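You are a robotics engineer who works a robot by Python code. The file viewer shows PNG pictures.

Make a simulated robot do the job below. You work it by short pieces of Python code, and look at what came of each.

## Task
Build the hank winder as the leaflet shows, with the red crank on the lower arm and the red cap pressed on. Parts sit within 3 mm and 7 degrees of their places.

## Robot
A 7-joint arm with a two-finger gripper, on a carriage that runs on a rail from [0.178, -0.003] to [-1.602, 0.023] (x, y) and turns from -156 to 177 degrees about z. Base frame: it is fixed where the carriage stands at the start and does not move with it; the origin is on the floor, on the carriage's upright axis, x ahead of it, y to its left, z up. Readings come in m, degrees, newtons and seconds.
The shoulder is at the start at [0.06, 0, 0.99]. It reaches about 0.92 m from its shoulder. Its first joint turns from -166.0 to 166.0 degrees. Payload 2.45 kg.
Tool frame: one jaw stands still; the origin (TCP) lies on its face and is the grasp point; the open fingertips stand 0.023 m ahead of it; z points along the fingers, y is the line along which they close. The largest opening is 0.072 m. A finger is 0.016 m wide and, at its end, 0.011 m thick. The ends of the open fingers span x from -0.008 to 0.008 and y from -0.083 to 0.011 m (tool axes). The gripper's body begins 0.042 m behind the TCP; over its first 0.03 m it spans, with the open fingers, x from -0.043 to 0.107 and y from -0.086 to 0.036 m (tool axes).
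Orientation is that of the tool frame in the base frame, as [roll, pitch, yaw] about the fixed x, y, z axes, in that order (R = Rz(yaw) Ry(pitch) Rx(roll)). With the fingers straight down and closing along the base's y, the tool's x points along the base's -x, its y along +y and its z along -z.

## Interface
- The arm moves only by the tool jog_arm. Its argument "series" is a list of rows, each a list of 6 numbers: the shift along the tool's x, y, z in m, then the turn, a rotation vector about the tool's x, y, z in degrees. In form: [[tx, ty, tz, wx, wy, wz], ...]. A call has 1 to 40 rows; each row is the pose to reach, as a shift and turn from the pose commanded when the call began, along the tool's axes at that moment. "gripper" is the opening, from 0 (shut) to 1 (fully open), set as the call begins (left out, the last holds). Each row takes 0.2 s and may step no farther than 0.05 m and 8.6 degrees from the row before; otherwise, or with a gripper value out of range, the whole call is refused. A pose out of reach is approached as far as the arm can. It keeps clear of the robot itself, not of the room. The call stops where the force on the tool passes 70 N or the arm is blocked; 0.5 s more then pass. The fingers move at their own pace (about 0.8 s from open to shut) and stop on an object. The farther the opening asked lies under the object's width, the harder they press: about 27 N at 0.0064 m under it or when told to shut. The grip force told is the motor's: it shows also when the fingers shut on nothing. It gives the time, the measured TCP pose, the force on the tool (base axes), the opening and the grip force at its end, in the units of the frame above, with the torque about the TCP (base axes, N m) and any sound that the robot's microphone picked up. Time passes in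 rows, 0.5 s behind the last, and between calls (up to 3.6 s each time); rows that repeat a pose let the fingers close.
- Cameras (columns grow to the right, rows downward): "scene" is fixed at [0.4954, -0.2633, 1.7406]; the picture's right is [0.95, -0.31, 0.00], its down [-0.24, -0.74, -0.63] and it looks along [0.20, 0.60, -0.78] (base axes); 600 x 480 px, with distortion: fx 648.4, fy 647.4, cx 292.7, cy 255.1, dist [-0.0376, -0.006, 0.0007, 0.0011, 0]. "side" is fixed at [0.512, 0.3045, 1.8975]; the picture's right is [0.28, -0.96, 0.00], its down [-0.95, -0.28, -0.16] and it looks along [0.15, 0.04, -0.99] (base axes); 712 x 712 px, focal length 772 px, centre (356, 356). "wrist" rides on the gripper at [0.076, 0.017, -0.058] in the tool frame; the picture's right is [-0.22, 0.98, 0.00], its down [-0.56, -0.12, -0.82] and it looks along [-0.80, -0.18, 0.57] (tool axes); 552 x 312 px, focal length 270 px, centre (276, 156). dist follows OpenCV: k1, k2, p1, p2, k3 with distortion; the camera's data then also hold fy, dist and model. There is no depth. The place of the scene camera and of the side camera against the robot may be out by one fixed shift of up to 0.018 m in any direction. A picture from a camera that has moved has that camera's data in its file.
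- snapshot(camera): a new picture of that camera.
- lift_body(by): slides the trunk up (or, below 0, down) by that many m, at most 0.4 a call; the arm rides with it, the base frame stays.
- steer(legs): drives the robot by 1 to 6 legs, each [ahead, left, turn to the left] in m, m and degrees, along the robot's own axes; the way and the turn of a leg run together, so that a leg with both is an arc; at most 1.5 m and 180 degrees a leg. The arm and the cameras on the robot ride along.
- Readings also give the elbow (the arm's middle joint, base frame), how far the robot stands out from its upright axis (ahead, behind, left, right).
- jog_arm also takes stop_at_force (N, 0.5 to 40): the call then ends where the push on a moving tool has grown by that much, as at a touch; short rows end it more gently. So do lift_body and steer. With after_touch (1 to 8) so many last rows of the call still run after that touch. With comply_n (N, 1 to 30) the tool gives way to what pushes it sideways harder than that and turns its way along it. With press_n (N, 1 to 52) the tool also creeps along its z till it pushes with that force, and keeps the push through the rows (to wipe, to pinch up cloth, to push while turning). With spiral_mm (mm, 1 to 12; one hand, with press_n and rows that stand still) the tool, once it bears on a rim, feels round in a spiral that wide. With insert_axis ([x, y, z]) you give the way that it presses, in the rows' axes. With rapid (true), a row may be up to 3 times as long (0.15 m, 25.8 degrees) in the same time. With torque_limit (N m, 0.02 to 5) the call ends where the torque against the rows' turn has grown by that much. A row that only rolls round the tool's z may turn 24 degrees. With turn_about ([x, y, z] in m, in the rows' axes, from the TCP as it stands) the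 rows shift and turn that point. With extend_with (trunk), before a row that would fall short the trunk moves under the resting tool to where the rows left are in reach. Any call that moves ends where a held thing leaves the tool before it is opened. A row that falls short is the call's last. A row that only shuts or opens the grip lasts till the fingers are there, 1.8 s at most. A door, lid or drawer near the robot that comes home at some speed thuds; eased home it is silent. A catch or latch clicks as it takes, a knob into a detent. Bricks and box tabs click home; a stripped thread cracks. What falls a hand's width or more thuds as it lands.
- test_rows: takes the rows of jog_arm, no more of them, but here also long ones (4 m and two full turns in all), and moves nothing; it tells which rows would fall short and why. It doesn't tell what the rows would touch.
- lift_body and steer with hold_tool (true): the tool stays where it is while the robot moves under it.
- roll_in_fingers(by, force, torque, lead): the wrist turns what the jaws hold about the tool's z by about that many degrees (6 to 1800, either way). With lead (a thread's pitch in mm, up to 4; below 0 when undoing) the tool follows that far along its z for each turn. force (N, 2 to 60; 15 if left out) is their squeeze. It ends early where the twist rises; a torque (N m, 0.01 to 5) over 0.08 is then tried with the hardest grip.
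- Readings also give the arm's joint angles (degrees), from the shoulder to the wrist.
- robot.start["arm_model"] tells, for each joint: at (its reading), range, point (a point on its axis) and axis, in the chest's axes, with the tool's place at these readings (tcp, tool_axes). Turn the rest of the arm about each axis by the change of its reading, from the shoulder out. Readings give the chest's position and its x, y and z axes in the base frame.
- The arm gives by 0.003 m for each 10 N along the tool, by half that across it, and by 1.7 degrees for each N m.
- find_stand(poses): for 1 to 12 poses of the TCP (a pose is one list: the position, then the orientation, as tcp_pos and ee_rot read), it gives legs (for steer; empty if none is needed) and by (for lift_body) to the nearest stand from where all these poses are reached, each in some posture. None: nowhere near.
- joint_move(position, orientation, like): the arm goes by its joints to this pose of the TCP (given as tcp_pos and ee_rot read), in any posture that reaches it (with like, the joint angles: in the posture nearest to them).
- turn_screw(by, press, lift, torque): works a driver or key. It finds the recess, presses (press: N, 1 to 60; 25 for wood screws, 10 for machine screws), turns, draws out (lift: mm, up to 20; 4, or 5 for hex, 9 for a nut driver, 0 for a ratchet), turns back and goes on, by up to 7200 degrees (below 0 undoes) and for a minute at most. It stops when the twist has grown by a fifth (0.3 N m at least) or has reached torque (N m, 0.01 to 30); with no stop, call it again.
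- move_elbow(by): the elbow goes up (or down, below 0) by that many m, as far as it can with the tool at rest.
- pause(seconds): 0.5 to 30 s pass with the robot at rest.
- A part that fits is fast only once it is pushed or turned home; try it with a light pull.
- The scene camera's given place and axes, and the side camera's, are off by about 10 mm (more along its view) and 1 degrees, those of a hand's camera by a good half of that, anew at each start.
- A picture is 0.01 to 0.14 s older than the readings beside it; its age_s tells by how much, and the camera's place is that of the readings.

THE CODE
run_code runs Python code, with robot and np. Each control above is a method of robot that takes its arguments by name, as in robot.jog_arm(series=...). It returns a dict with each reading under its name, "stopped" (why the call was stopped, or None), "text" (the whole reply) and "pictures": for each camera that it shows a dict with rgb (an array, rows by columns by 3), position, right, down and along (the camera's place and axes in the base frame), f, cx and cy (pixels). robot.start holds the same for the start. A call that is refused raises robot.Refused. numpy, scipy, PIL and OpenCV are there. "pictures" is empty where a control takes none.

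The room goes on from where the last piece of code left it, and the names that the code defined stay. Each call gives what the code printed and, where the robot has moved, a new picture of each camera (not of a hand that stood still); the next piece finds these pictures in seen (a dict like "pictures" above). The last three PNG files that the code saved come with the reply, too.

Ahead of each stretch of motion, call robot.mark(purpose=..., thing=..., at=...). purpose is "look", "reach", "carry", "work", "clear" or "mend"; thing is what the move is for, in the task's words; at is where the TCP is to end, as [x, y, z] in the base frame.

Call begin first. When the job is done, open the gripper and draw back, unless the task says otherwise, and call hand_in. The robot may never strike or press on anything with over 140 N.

Request:
begin()

```text
The code runs in /workdir/runs/start0.
t: 0.0
tcp_pos: [0.4322, -0.1747, 1.0965]
ee_rot: [-180.0, 0.0, -180.0]
force: [0.7, 0.3, 0.2]
ft_torque: [0.01, -0.04, -0.02]
opening: 0.0721
grip_force: 0.0
joint angles: [-4.8, 10.8, -34.7, 106.6, -14.6, 76.2, -53.8]
elbow: [0.1697, -0.0136, 1.3837]
trunk travel left (down, up): [-0.473, 0.117]
robot x, y, heading: [0.0011, -0.0001, 0.1]
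stands out: [0.496, 1.813, 0.229, 0.261]
chest position: [0.0002, 0.0003, 0.9896]
chest axes: [[1.0, 0.0, 0.0], [0.0, 1.0, 0.0], [0.0, 0.0, 1.0]]
at 0 s; pictures: scene, wrist, side
```

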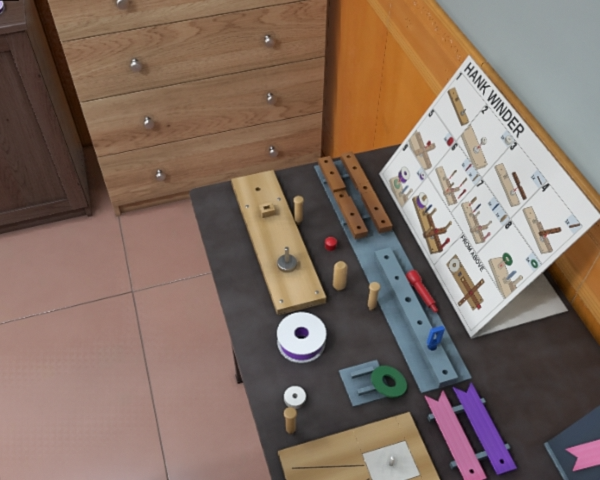

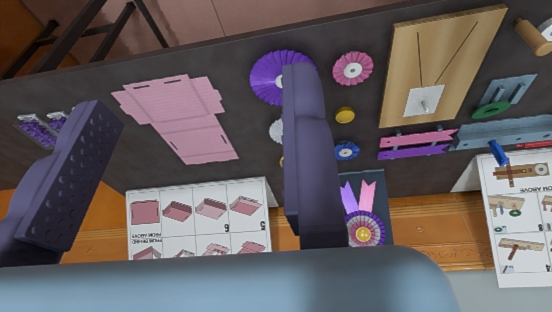

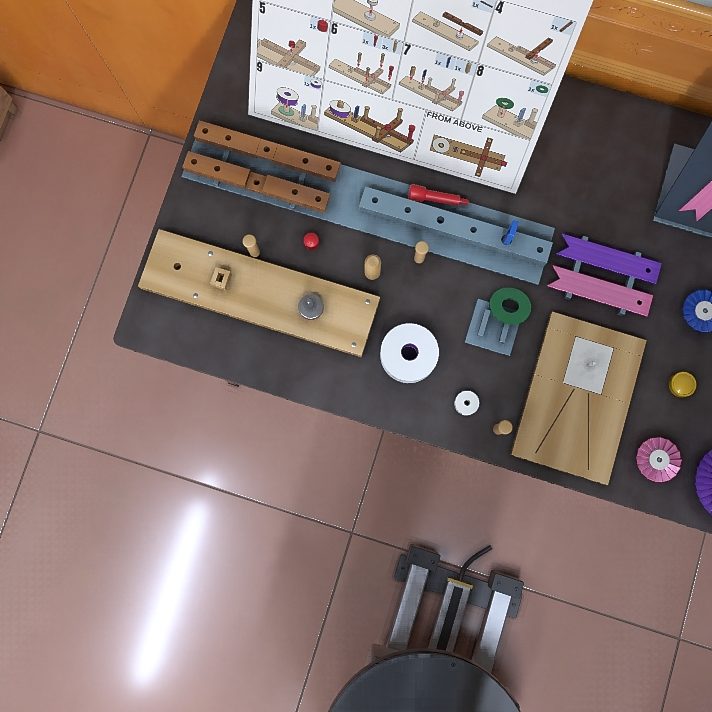

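```python
import numpy as np, cv2
from PIL import Image
print(robot.start.keys())
for k,v in robot.start.items():
    if k not in('pictures','text'): print(k,v)
for k,p in robot.start['pictures'].items():
    print(k,{a:(b if a!='rgb' else b.shape) for a,b in p.items()})
P0=robot.start['pictures']
def crop(p,x0,y0,x1,y1,s,name):
    im=p['rgb'] if isinstance(p,dict) else p
    Image.fromarray(im[y0:y1,x0:x1]).resize((int((x1-x0)*s),int((y1-y0)*s)),Image.LANCZOS).save(name)
crop(P0['side'],230,0,600,210,4,'a.png')
crop(P0['scene'],370,40,600,350,4,'b.png')
crop(P0['side'],120,100,580,460,3,'c.png')
```

```text
dict_keys(['stopped', 'text', 't', 'tcp_pos', 'ee_rot', 'force', 'ft_torque', 'opening', 'grip_force', 'joint angles', 'elbow', 'trunk travel left (down, up)', 'robot x, y, heading', 'stands out', 'chest position', 'chest axes', 'pictures', 'arm_model'])
stopped None
t 0.0
tcp_pos [0.4322, -0.1747, 1.0965]
ee_rot [-180.0, 0.0, -180.0]
force [0.7, 0.3, 0.2]
ft_torque [0.01, -0.04, -0.02]
opening 0.0721
grip_force 0.0
joint angles [-4.8, 10.8, -34.7, 106.6, -14.6, 76.2, -53.8]
elbow [0.1697, -0.0136, 1.3837]
trunk travel left (down, up) [-0.473, 0.117]
robot x, y, heading [0.0011, -0.0001, 0.1]
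stands out [0.496, 1.813, 0.229, 0.261]
chest position [0.0002, 0.0003, 0.9896]
chest axes [[1.0, 0.0, 0.0], [0.0, 1.0, 0.0], [0.0, 0.0, 1.0]]
arm_model {'at': [-4.76, 10.8, -34.71, 106.62, -14.64, 76.23, -53.81], 'range': [[-164.0, 164.0], [-84.0, 118.0], [-147.0, 147.0], [2.0, 147.0], [-164.0, 164.0], [-164.0, 164.0], [-172.0, 172.0]], 'point': [[0.06, 0.0, -0.1684], [0.06, 0.0, 0.0], [0.0827, 0.0019, 0.1196], [0.1684, -0.0128, 0.3928], [0.2637, -0.0679, 0.3827], [0.4319, -0.1746, 0.2882], [0.4319, -0.1746, 0.2182]], 'axis': [[0.0, 0.0, -1.0], [-0.083, 0.9965, 0.0], [0.1868, 0.0156, 0.9823], [0.4891, 0.8657, -0.1067], [0.7629, -0.4839, -0.4286], [0.6989, 0.5113, -0.5002], [0.0, 0.0, -1.0]], 'slides': [False, False, False, False, False, False, False], 'tcp': [0.4319, -0.1746, 0.1066], 'tool_axes': [[-1.0, 0.0001, 0.0], [0.0001, 1.0, 0.0], [0.0, 0.0, -1.0]]}
scene {'position': array([ 0.4954, -0.2633,  1.7406]), 'right': array([ 0.95  , -0.3123,  0.    ]), 'down': array([-0.2432, -0.7396, -0.6276]), 'along': array([ 0.196 ,  0.5962, -0.7786]), 'f': 648.4, 'cx': 292.7, 'cy': 255.1, 'fy': 647.4, 'dist': array([-0.0376, -0.006 ,  0.0007,  0.0011,  0.    ]), 'model': 'radial', 'age_s': 0.053, 'rgb': (480, 600, 3)}
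wrist {'position': array([ 0.3568, -0.1589,  1.1546]), 'right': array([ 2.177e-01,  9.760e-01, -6.000e-04]), 'down': array([ 0.5592, -0.1243,  0.8197]), 'along': array([ 0.7999, -0.1789, -0.5729]), 'f': 269.5, 'cx': 276.0, 'cy': 156.0, 'age_s': 0.034, 'rgb': (312, 552, 3)}
side {'position': array([0.512 , 0.3045, 1.8975]), 'right': array([ 0.2818, -0.9595,  0.    ]), 'down': array([-0.9473, -0.2782, -0.1589]), 'along': array([ 0.1525,  0.0448, -0.9873]), 'f': 771.7, 'cx': 356.0, 'cy': 356.0, 'age_s': 0.033, 'rgb': (712, 712, 3)}
at 0 s; pictures: a.png, b.png, c.png
```

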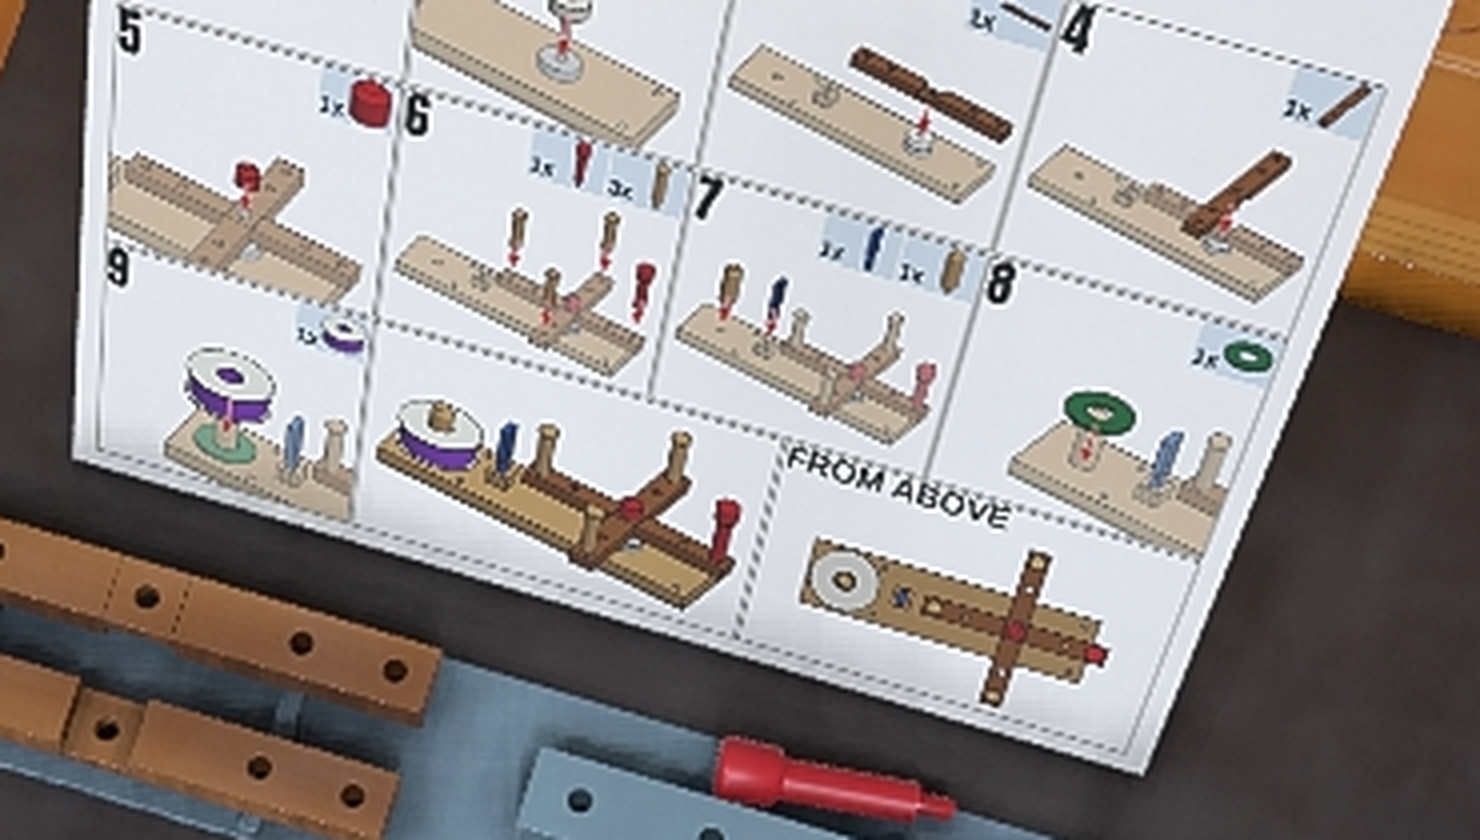

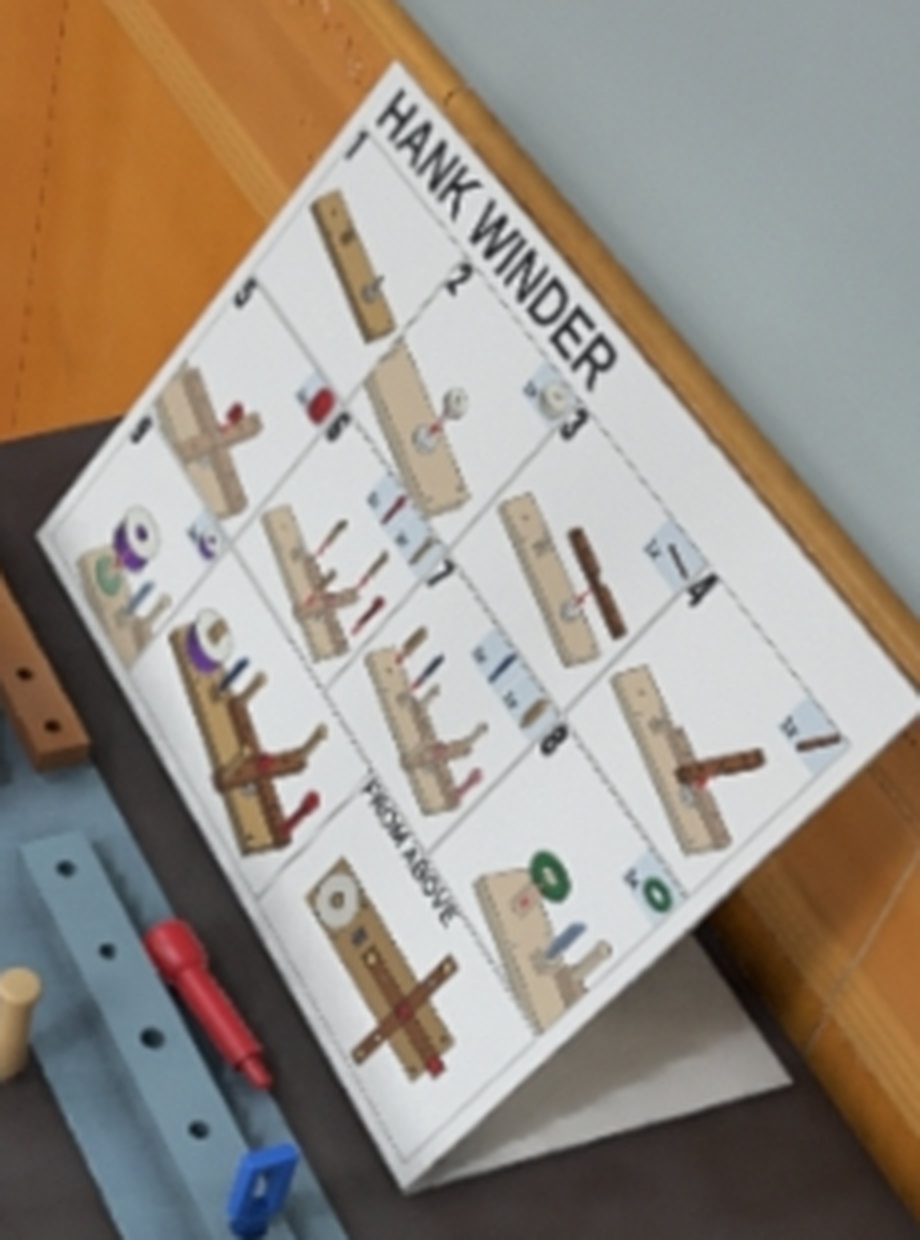

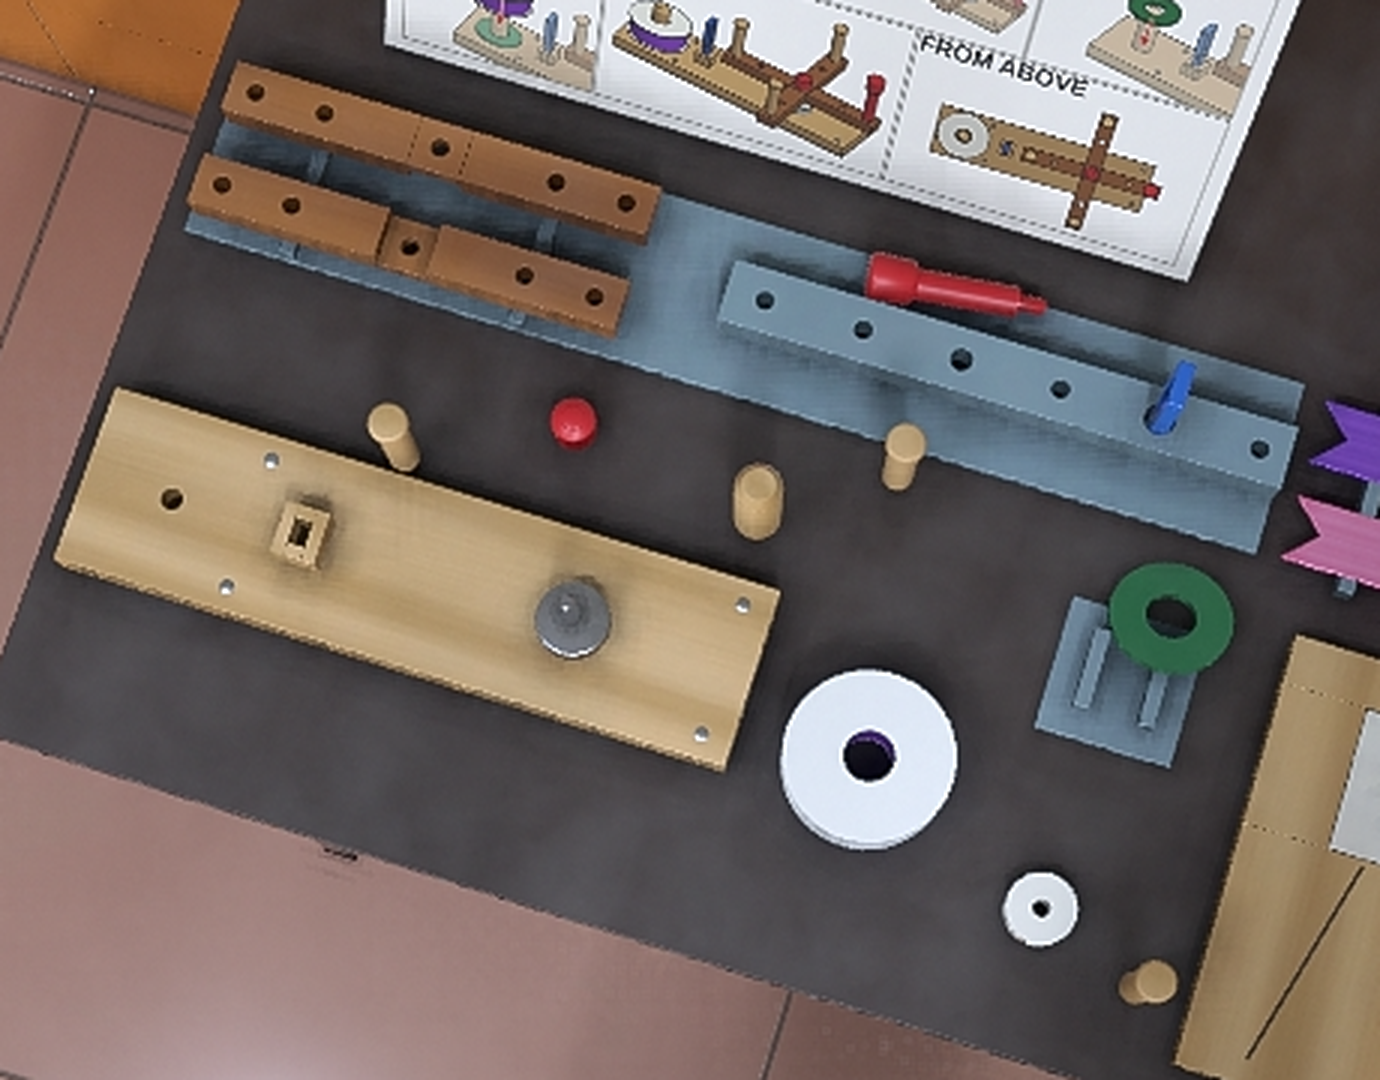

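```python
crop(P0['scene'],220,140,400,330,7,'a.png')
crop(P0['scene'],260,240,480,450,6,'b.png')
crop(P0['side'],350,160,570,450,5,'c.png')
```

```text
at 0 s; pictures: a.png, b.png, c.png
```

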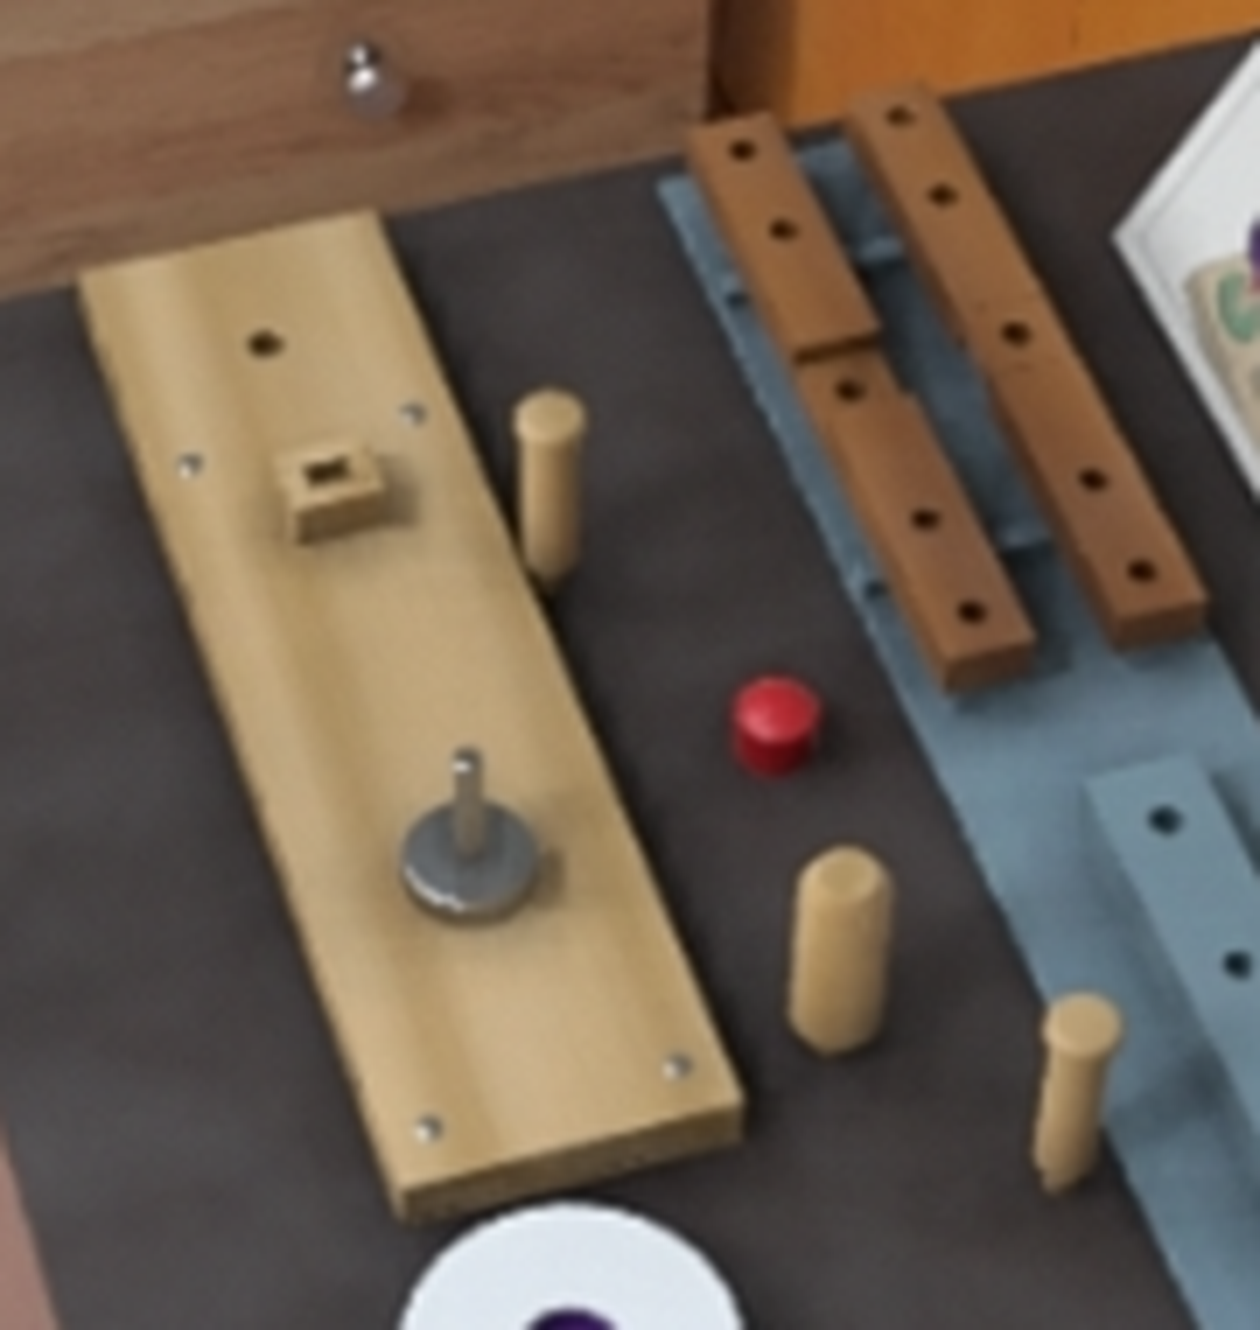

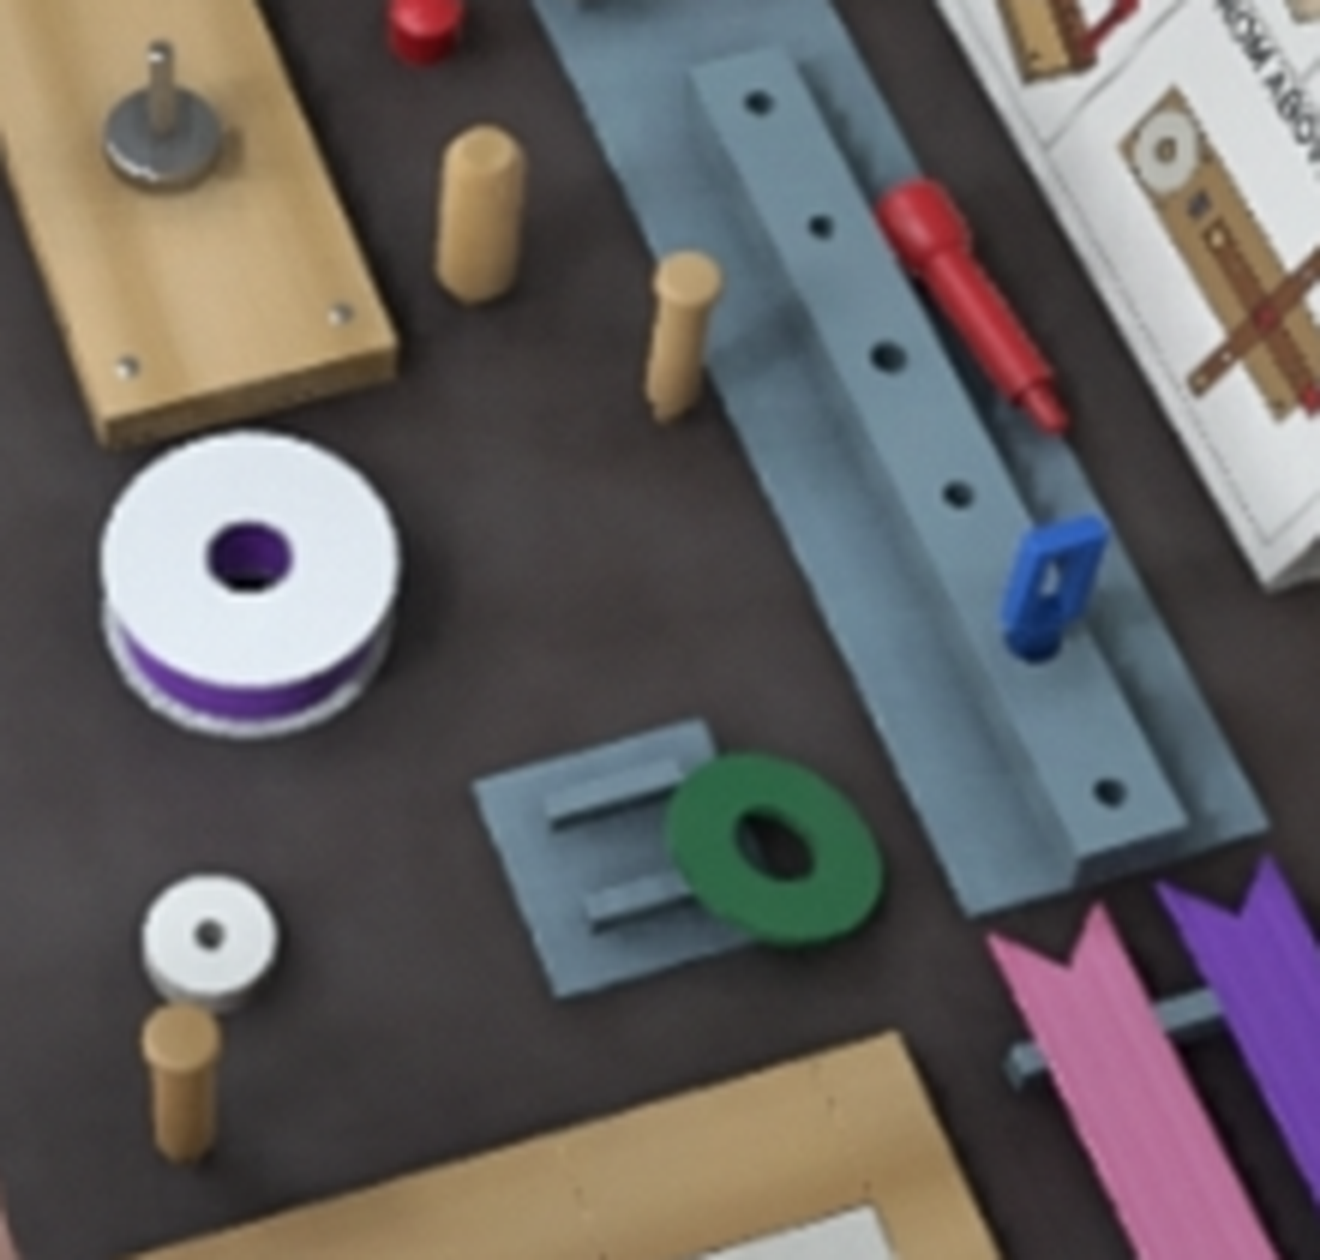

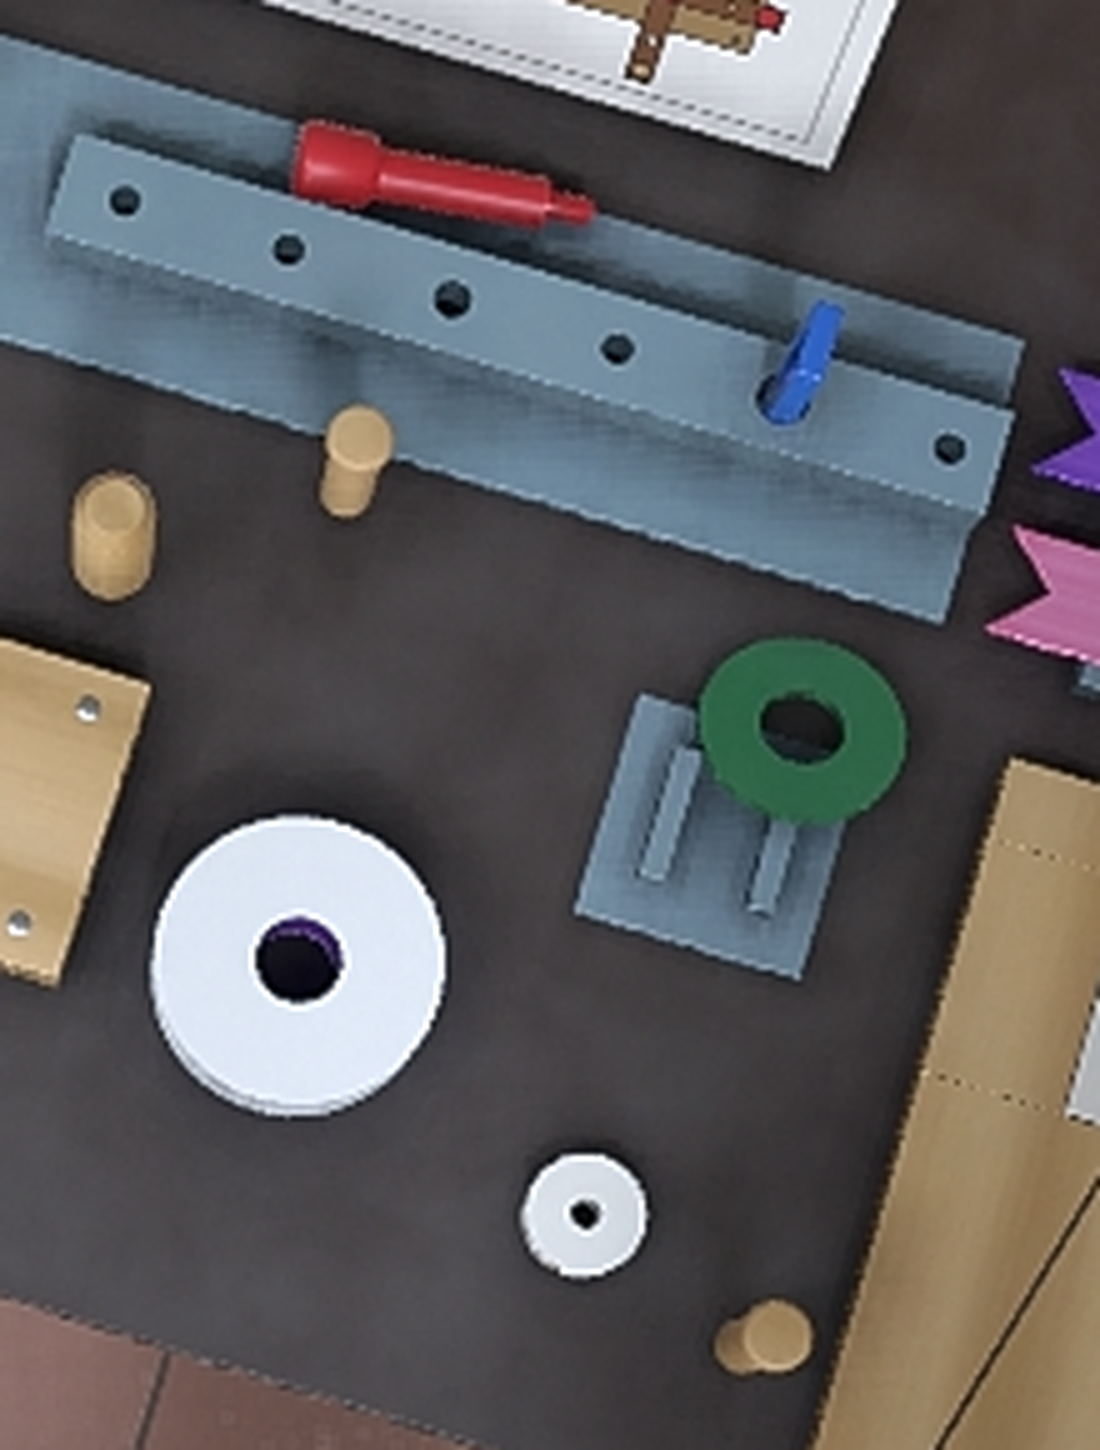

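```python
from scipy.spatial.transform import Rotation as Rot
from scipy.optimize import least_squares
def camR(p): return np.array([p['right'],p['down'],p['along']])
def proj(p,X):
    X=np.atleast_2d(np.array(X,float)); c=(X-p['position'])@camR(p).T
    x=c[:,0]/c[:,2]; y=c[:,1]/c[:,2]
    if 'dist' in p and p['dist'] is not None:
        k1,k2,p1,p2,k3=p['dist']; r2=x*x+y*y; r=1+k1*r2+k2*r2**2+k3*r2**3
        x,y=x*r+2*p1*x*y+p2*(r2+2*x*x), y*r+p1*(r2+2*y*y)+2*p2*x*y
    return np.c_[p['f']*x+p['cx'],p.get('fy',p['f'])*y+p['cy']]
def ray(p,uv):
    x=(uv[0]-p['cx'])/p['f']; y=(uv[1]-p['cy'])/p.get('fy',p['f'])
    if 'dist' in p and p['dist'] is not None:
        K=np.array([[p['f'],0,p['cx']],[0,p['fy'],p['cy']],[0,0,1]])
        x,y=cv2.undistortPoints(np.array([[uv]],float),K,np.array(p['dist']))[0,0]
    d=np.array([x,y,1])@camR(p); return d/np.linalg.norm(d)
def onz(p,uv,z):
    d=ray(p,uv); return p['position']+d*(z-p['position'][2])/d[2]
def tri(obs):
    A=np.zeros((3,3));b=np.zeros(3)
    for p,uv in obs:
        d=ray(p,uv);M=np.eye(3)-np.outer(d,d);A+=M;b+=M@p['position']
    X=np.linalg.solve(A,b)
    return X,[np.round(proj(p,X)[0]-uv,2) for p,uv in obs]
# continuous pixel coords (pixel centre = +0.5)
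sa=lambda x,y:(220+x/7,140+y/7)
sb=lambda x,y:(260+x/6,240+y/6)
dc=lambda x,y:(120+x/3,100+y/3)
dd=lambda x,y:(350+x/5,160+y/5)
L={'bhole':(sa(264,344),dc(172,499)),'s1':(sa(190,465),dc(226,587)),'s2':(sa(412,414),dc(272,461)),'s3':(sa(428,1130),dc(702,735)),'s4':(sa(677,1067),dc(743,605)),
'sock':(sa(326,472),dc(299,535)),'axtop':(sa(467,762),dc(568,604)),
'lo1':(sa(741,150),dc(222,185)),'lo2':(sa(783,230),dc(291,205)),'lo3':(sa(850,389),dc(410,247)),'lo4':(sa(926,518),dc(525,275)),'lo5':(sa(971,611),dc(594,297)),
'up1':(sa(899,116),dc(255,92)),'up2':(sa(941,195),dc(324,113)),'up3':(sa(1015,332),dc(440,147)),'up4':(sa(1093,479),dc(556,182)),'up5':(sa(1141,570),dc(626,203)),
'r1':(sb(758,102),dd(125,200)),'r2':(sb(821,226),dd(289,249)),'r3':(sb(887,357),dd(452,299)),'r4':(sb(958,494),dd(618,349)),'r6':(sb(1109,793),dd(950,449)),
'pegA':(sa(550,416),dc(388,423)),'pegB':(sb(688,277),dd(360,437)),'pegC':(sb(181,1035),dd(777,1335)),'spin':(sa(847,872),dd(116,505)),'cap':(sa(777,708),dc(573,420)),
'spool':(sb(250,556),dd(299,960)),'wash':(sb(209,934),dd(585,1213)),'felt':(sb(775,845),dd(802,728)),
'fs1':(sb(473,785),dd(575,912)),'fs2':(sb(558,997),dd(800,980)),'fs3':(sb(702,719),dd(641,694)),
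'tr1':(sb(970,917),dd(942,624)),'tr2':(sb(1268,828),dd(1024,342)),'crtip':(sb(1060,425),dd(595,210)),
'bc1':(sa(78,274),dc(55,559)),'bc2':(sa(375,208),dc(118,388)),'bc3':(sa(744,1100),dc(780,592)),'bc4':(sa(398,1190),dc(724,768)),
'lf1':((370+408/4,40+1192/4),(230+1145/4,774/4)),'lf2':((370+37/4,40+535/4),(230+72/4,460/4))}
T0={}
for k,(a,b) in L.items():
    X,r=tri([(P0['scene'],a),(P0['side'],b)]);T0[k]=X;print(k,np.round(X,4),r)
```

```text
bhole [0.7269 0.6432 0.8008] [array([ 3.91, -1.27]), array([-1.82,  5.38])]
s1 [0.6931 0.6044 0.7996] [array([ 3.76, -1.16]), array([-1.73,  5.06])]
s2 [0.7588 0.602  0.8019] [array([ 3.86, -1.31]), array([-1.79,  5.26])]
s3 [0.6875 0.3617 0.8035] [array([ 4.32, -1.39]), array([-1.79,  5.22])]
s4 [0.7538 0.3608 0.8035] [array([ 4.47, -1.54]), array([-1.93,  5.45])]
sock [0.7246 0.5741 0.8169] [array([ 3.69, -1.19]), array([-1.7 ,  4.94])]
axtop [0.7217 0.4362 0.8501] [array([ 4.02, -1.33]), array([-1.79,  5.11])]
lo1 [0.8828 0.6667 0.8122] [array([ 4.  , -1.59]), array([-1.89,  5.8 ])]
lo2 [0.8828 0.6309 0.8119] [array([ 4.01, -1.59]), array([-1.89,  5.72])]
lo3 [0.8807 0.5695 0.8056] [array([ 4.1 , -1.61]), array([-1.93,  5.67])]
lo4 [0.8798 0.5092 0.8138] [array([ 4.32, -1.7 ]), array([-2.03,  5.81])]
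lo5 [0.8788 0.4735 0.8135] [array([ 4.32, -1.69]), array([-2.04,  5.71])]
up1 [0.9334 0.6662 0.8122] [array([ 4.09, -1.72]), array([-1.93,  6.02])]
up2 [0.9324 0.6298 0.8127] [array([ 4.13, -1.73]), array([-1.96,  5.97])]
up3 [0.9311 0.5689 0.814 ] [array([ 4.27, -1.77]), array([-2.04,  6.  ])]
up4 [0.9299 0.5087 0.8138] [array([ 4.37, -1.8 ]), array([-2.09,  5.95])]
up5 [0.9288 0.4723 0.8146] [array([ 4.47, -1.83]), array([-2.15,  5.97])]
r1 [0.9022 0.3933 0.8091] [array([ 4.64, -1.83]), array([-2.2,  5.9])]
r2 [0.9009 0.3428 0.8099] [array([ 4.81, -1.89]), array([-2.28,  5.96])]
r3 [0.8997 0.2928 0.8097] [array([ 4.92, -1.91]), array([-2.33,  5.92])]
r4 [0.8984 0.2423 0.8109] [array([ 4.99, -1.91]), array([-2.36,  5.83])]
r6 [0.896  0.142  0.8116] [array([ 5.36, -2.01]), array([-2.53,  5.89])]
pegA [0.7796 0.5416 0.8542] [array([ 3.97, -1.41]), array([-1.85,  5.36])]
pegB [0.8372 0.3072 0.8569] [array([ 4.77, -1.8 ]), array([-2.22,  5.8 ])]
pegC [0.6289 0.1322 0.8582] [array([ 4.83, -1.55]), array([-1.72,  5.23])]
spin [0.7988 0.3669 0.8589] [array([ 4.58, -1.67]), array([-2.09,  5.71])]
cap [0.8203 0.4671 0.8009] [array([ 4.14, -1.51]), array([-1.9 ,  5.36])]
spool [0.6983 0.2823 0.8157] [array([ 4.4 , -1.45]), array([-1.8 ,  5.14])]
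wash [0.6537 0.1837 0.7993] [array([ 4.68, -1.52]), array([-1.74,  5.18])]
felt [0.8072 0.1606 0.8007] [array([ 4.96, -1.77]), array([-2.15,  5.47])]
fs1 [0.7388 0.2085 0.7896] [array([ 4.7 , -1.61]), array([-1.92,  5.28])]
fs2 [0.7372 0.1411 0.7922] [array([ 4.94, -1.69]), array([-1.98,  5.35])]
fs3 [0.8064 0.2072 0.7913] [array([ 4.76, -1.7 ]), array([-2.07,  5.37])]
tr1 [0.8511 0.1281 0.7925] [array([ 5.09, -1.84]), array([-2.28,  5.51])]
tr2 [0.9404 0.1264 0.7936] [array([ 5.46, -2.06]), array([-2.64,  5.96])]
crtip [0.9408 0.2595 0.8023] [array([ 5.  , -1.97]), array([-2.43,  5.92])]
bc1 [0.6827 0.6885 0.8003] [array([ 3.73, -1.12]), array([-1.77,  5.18])]
bc2 [0.7732 0.6861 0.8024] [array([ 3.5 , -1.19]), array([-1.66,  4.95])]
bc3 [0.7656 0.3454 0.8041] [array([ 4.13, -1.43]), array([-1.81,  5.  ])]
bc4 [0.6751 0.3471 0.8029] [array([ 4.41, -1.4 ]), array([-1.8 ,  5.28])]
lf1 [0.9775 0.1948 0.7932] [array([ 4.98, -1.95]), array([-2.48,  5.68])]
lf2 [0.9854 0.6185 0.7902] [array([ 3.87, -1.66]), array([-1.85,  5.58])]
at 0 s; pictures: none, as the robot has not moved
```

```python
AM=robot.start['arm_model']
q0=np.array(AM['at']);PT=np.array(AM['point']);AX=np.array(AM['axis']);AX/=np.linalg.norm(AX,axis=1)[:,None];RNG=np.array(AM['range'])
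def fk(q,full=False):
    R=np.eye(3);t=np.zeros(3);pts=[]
    for i in range(7):
        pts.append(R@PT[i]+t)
        Ri=Rot.from_rotvec(AX[i]*np.radians(q[i]-q0[i])).as_matrix()
        t=t+R@(PT[i]-Ri@PT[i]);R=R@Ri
    p=R@np.array(AM['tcp'])+t;Rt=R@np.array(AM['tool_axes']).T
    return (p,Rt,pts) if full else (p,Rt)
for e in (2,5,10,15,20,30,40,60):
    q=q0.copy();q[3]=e;p,R,pts=fk(q,True);print(e,np.linalg.norm(pts[5]-pts[1]))
def Rtool(yaw=0,tilt=0,tdir=0):
    # yaw 0: tool x along -x ; tilt: fingers lean towards azimuth tdir
    R=Rot.from_euler('z',yaw,degrees=True)*Rot.from_matrix(np.diag([-1,1,-1.]))
    a=np.radians(tdir);ax=np.array([np.sin(a),-np.cos(a),0])
    return (Rot.from_rotvec(ax*np.radians(tilt))*R).as_matrix()
print(Rtool(0,30,0)[:,2])
eul=lambda R:list(Rot.from_matrix(R).as_euler('xyz',degrees=True))
for nm,p in [('axle',[.722,.436,.85]),('bhole',[.727,.643,.85]),('lo3',[.88,.57,.82]),('up3',[.93,.57,.82]),('up45',[.93,.49,.82]),('crank',[.95,.3,.82]),('guide',[.90,.19,.85]),('cap',[.82,.467,.81])]:
    for t in (0,15,30,45,60):
        az=np.degrees(np.arctan2(p[1],p[0]-.178))
        r=robot.find_stand(poses=[p+eul(Rtool(az,t,az))])
        print(nm,t,r['text'][:200].replace('\n',' | '))
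```

```text
2 0.7312849594234399
5 0.7327107199833341
10 0.7339845082627323
15 0.7338782542121682
20 0.7323921675469683
30 0.7252949510901106
40 0.7127489310889105
60 0.671750630191906
[ 0.5        0.        -0.8660254]
axle 0 legs: [[0.1754, -0.0026, 0.0]] | by: 0.0
axle 15 legs: [[0.1754, -0.0026, 0.0]] | by: 0.0
axle 30 legs: [[0.15, -0.0022, 0.0]] | by: 0.0
axle 45 legs: [[0.0903, -0.0013, 0.0]] | by: 0.0
axle 60 legs: [[0.0695, -0.001, 0.0]] | by: 0.0
bhole 0 legs: None | by: None
bhole 15 legs: None | by: None
bhole 30 legs: None | by: None
bhole 45 legs: [[0.1754, -0.0026, 0.0]] | by: 0.0
bhole 60 legs: [[0.1754, -0.0026, 0.0]] | by: 0.0
lo3 0 legs: None | by: None
lo3 15 legs: None | by: None
lo3 30 legs: None | by: None
lo3 45 legs: None | by: None
lo3 60 legs: [[0.1754, -0.0026, 0.0], [0.0, 0.0, 15.0]] | by: -0.1
up3 0 legs: None | by: None
up3 15 legs: None | by: None
up3 30 legs: None | by: None
up3 45 legs: None | by: None
up3 60 legs: None | by: None
up45 0 legs: None | by: None
up45 15 legs: None | by: None
up45 30 legs: None | by: None
up45 45 legs: None | by: None
up45 60 legs: [[0.1754, -0.0026, 0.0]] | by: -0.1
crank 0 legs: None | by: None
crank 15 legs: None | by: None
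crank 30 legs: [[0.1754, -0.0026, 0.0]] | by: 0.0
crank 45 legs: [[0.1754, -0.0026, 0.0]] | by: 0.0
crank 60 legs: [[0.1754, -0.0026, 0.0]] | by: 0.0
guide 0 legs: [[0.1754, -0.0026, 0.0]] | by: 0.0
guide 15 legs: [[0.1754, -0.0026, 0.0]] | by: 0.0
guide 30 legs: [[0.1754, -0.0026, 0.0]] | by: 0.0
guide 45 legs: [[0.15, -0.0022, 0.0]] | by: 0.0
guide 60 legs: [[0.15, -0.0022, 0.0]] | by: 0.0
cap 0 legs: None | by: None
cap 15 legs: [[0.1754, -0.0026, 0.0], [0.0, 0.0, 15.0]] | by: 0.0
cap 30 legs: [[0.1754, -0.0026, 0.0]] | by: 0.0
cap 45 legs: [[0.1754, -0.0026, 0.0]] | by: 0.0
cap 60 legs: [[0.1754, -0.0026, 0.0]] | by: -0.1
at 0 s; pictures: scene, wrist, side
```

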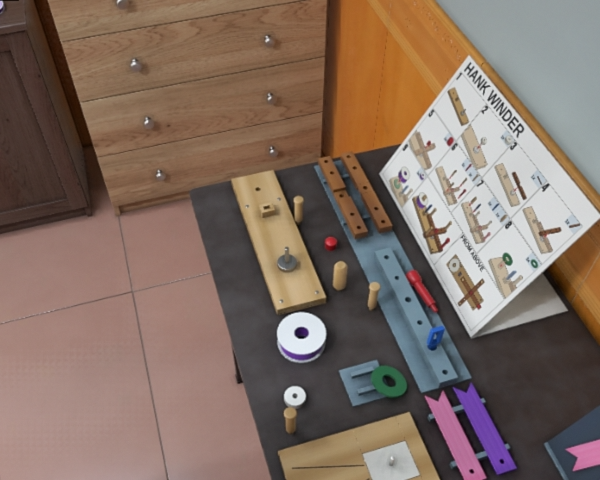

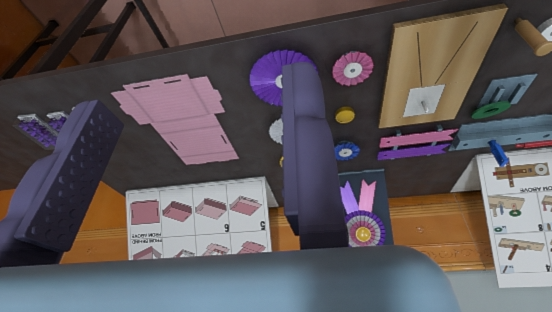

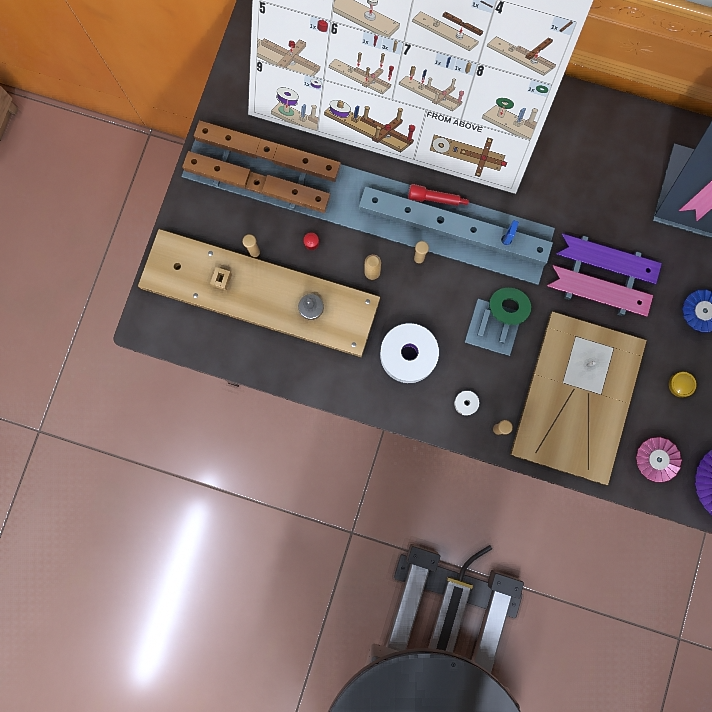

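```python
crop(P0['wrist'],330,0,552,220,6,'a.png')
crop(P0['side'],440,200,712,520,4.5,'b.png')
crop(P0['scene'],260,350,600,480,4.5,'c.png')
```

```text
at 0 s; pictures: a.png, b.png, c.png
```

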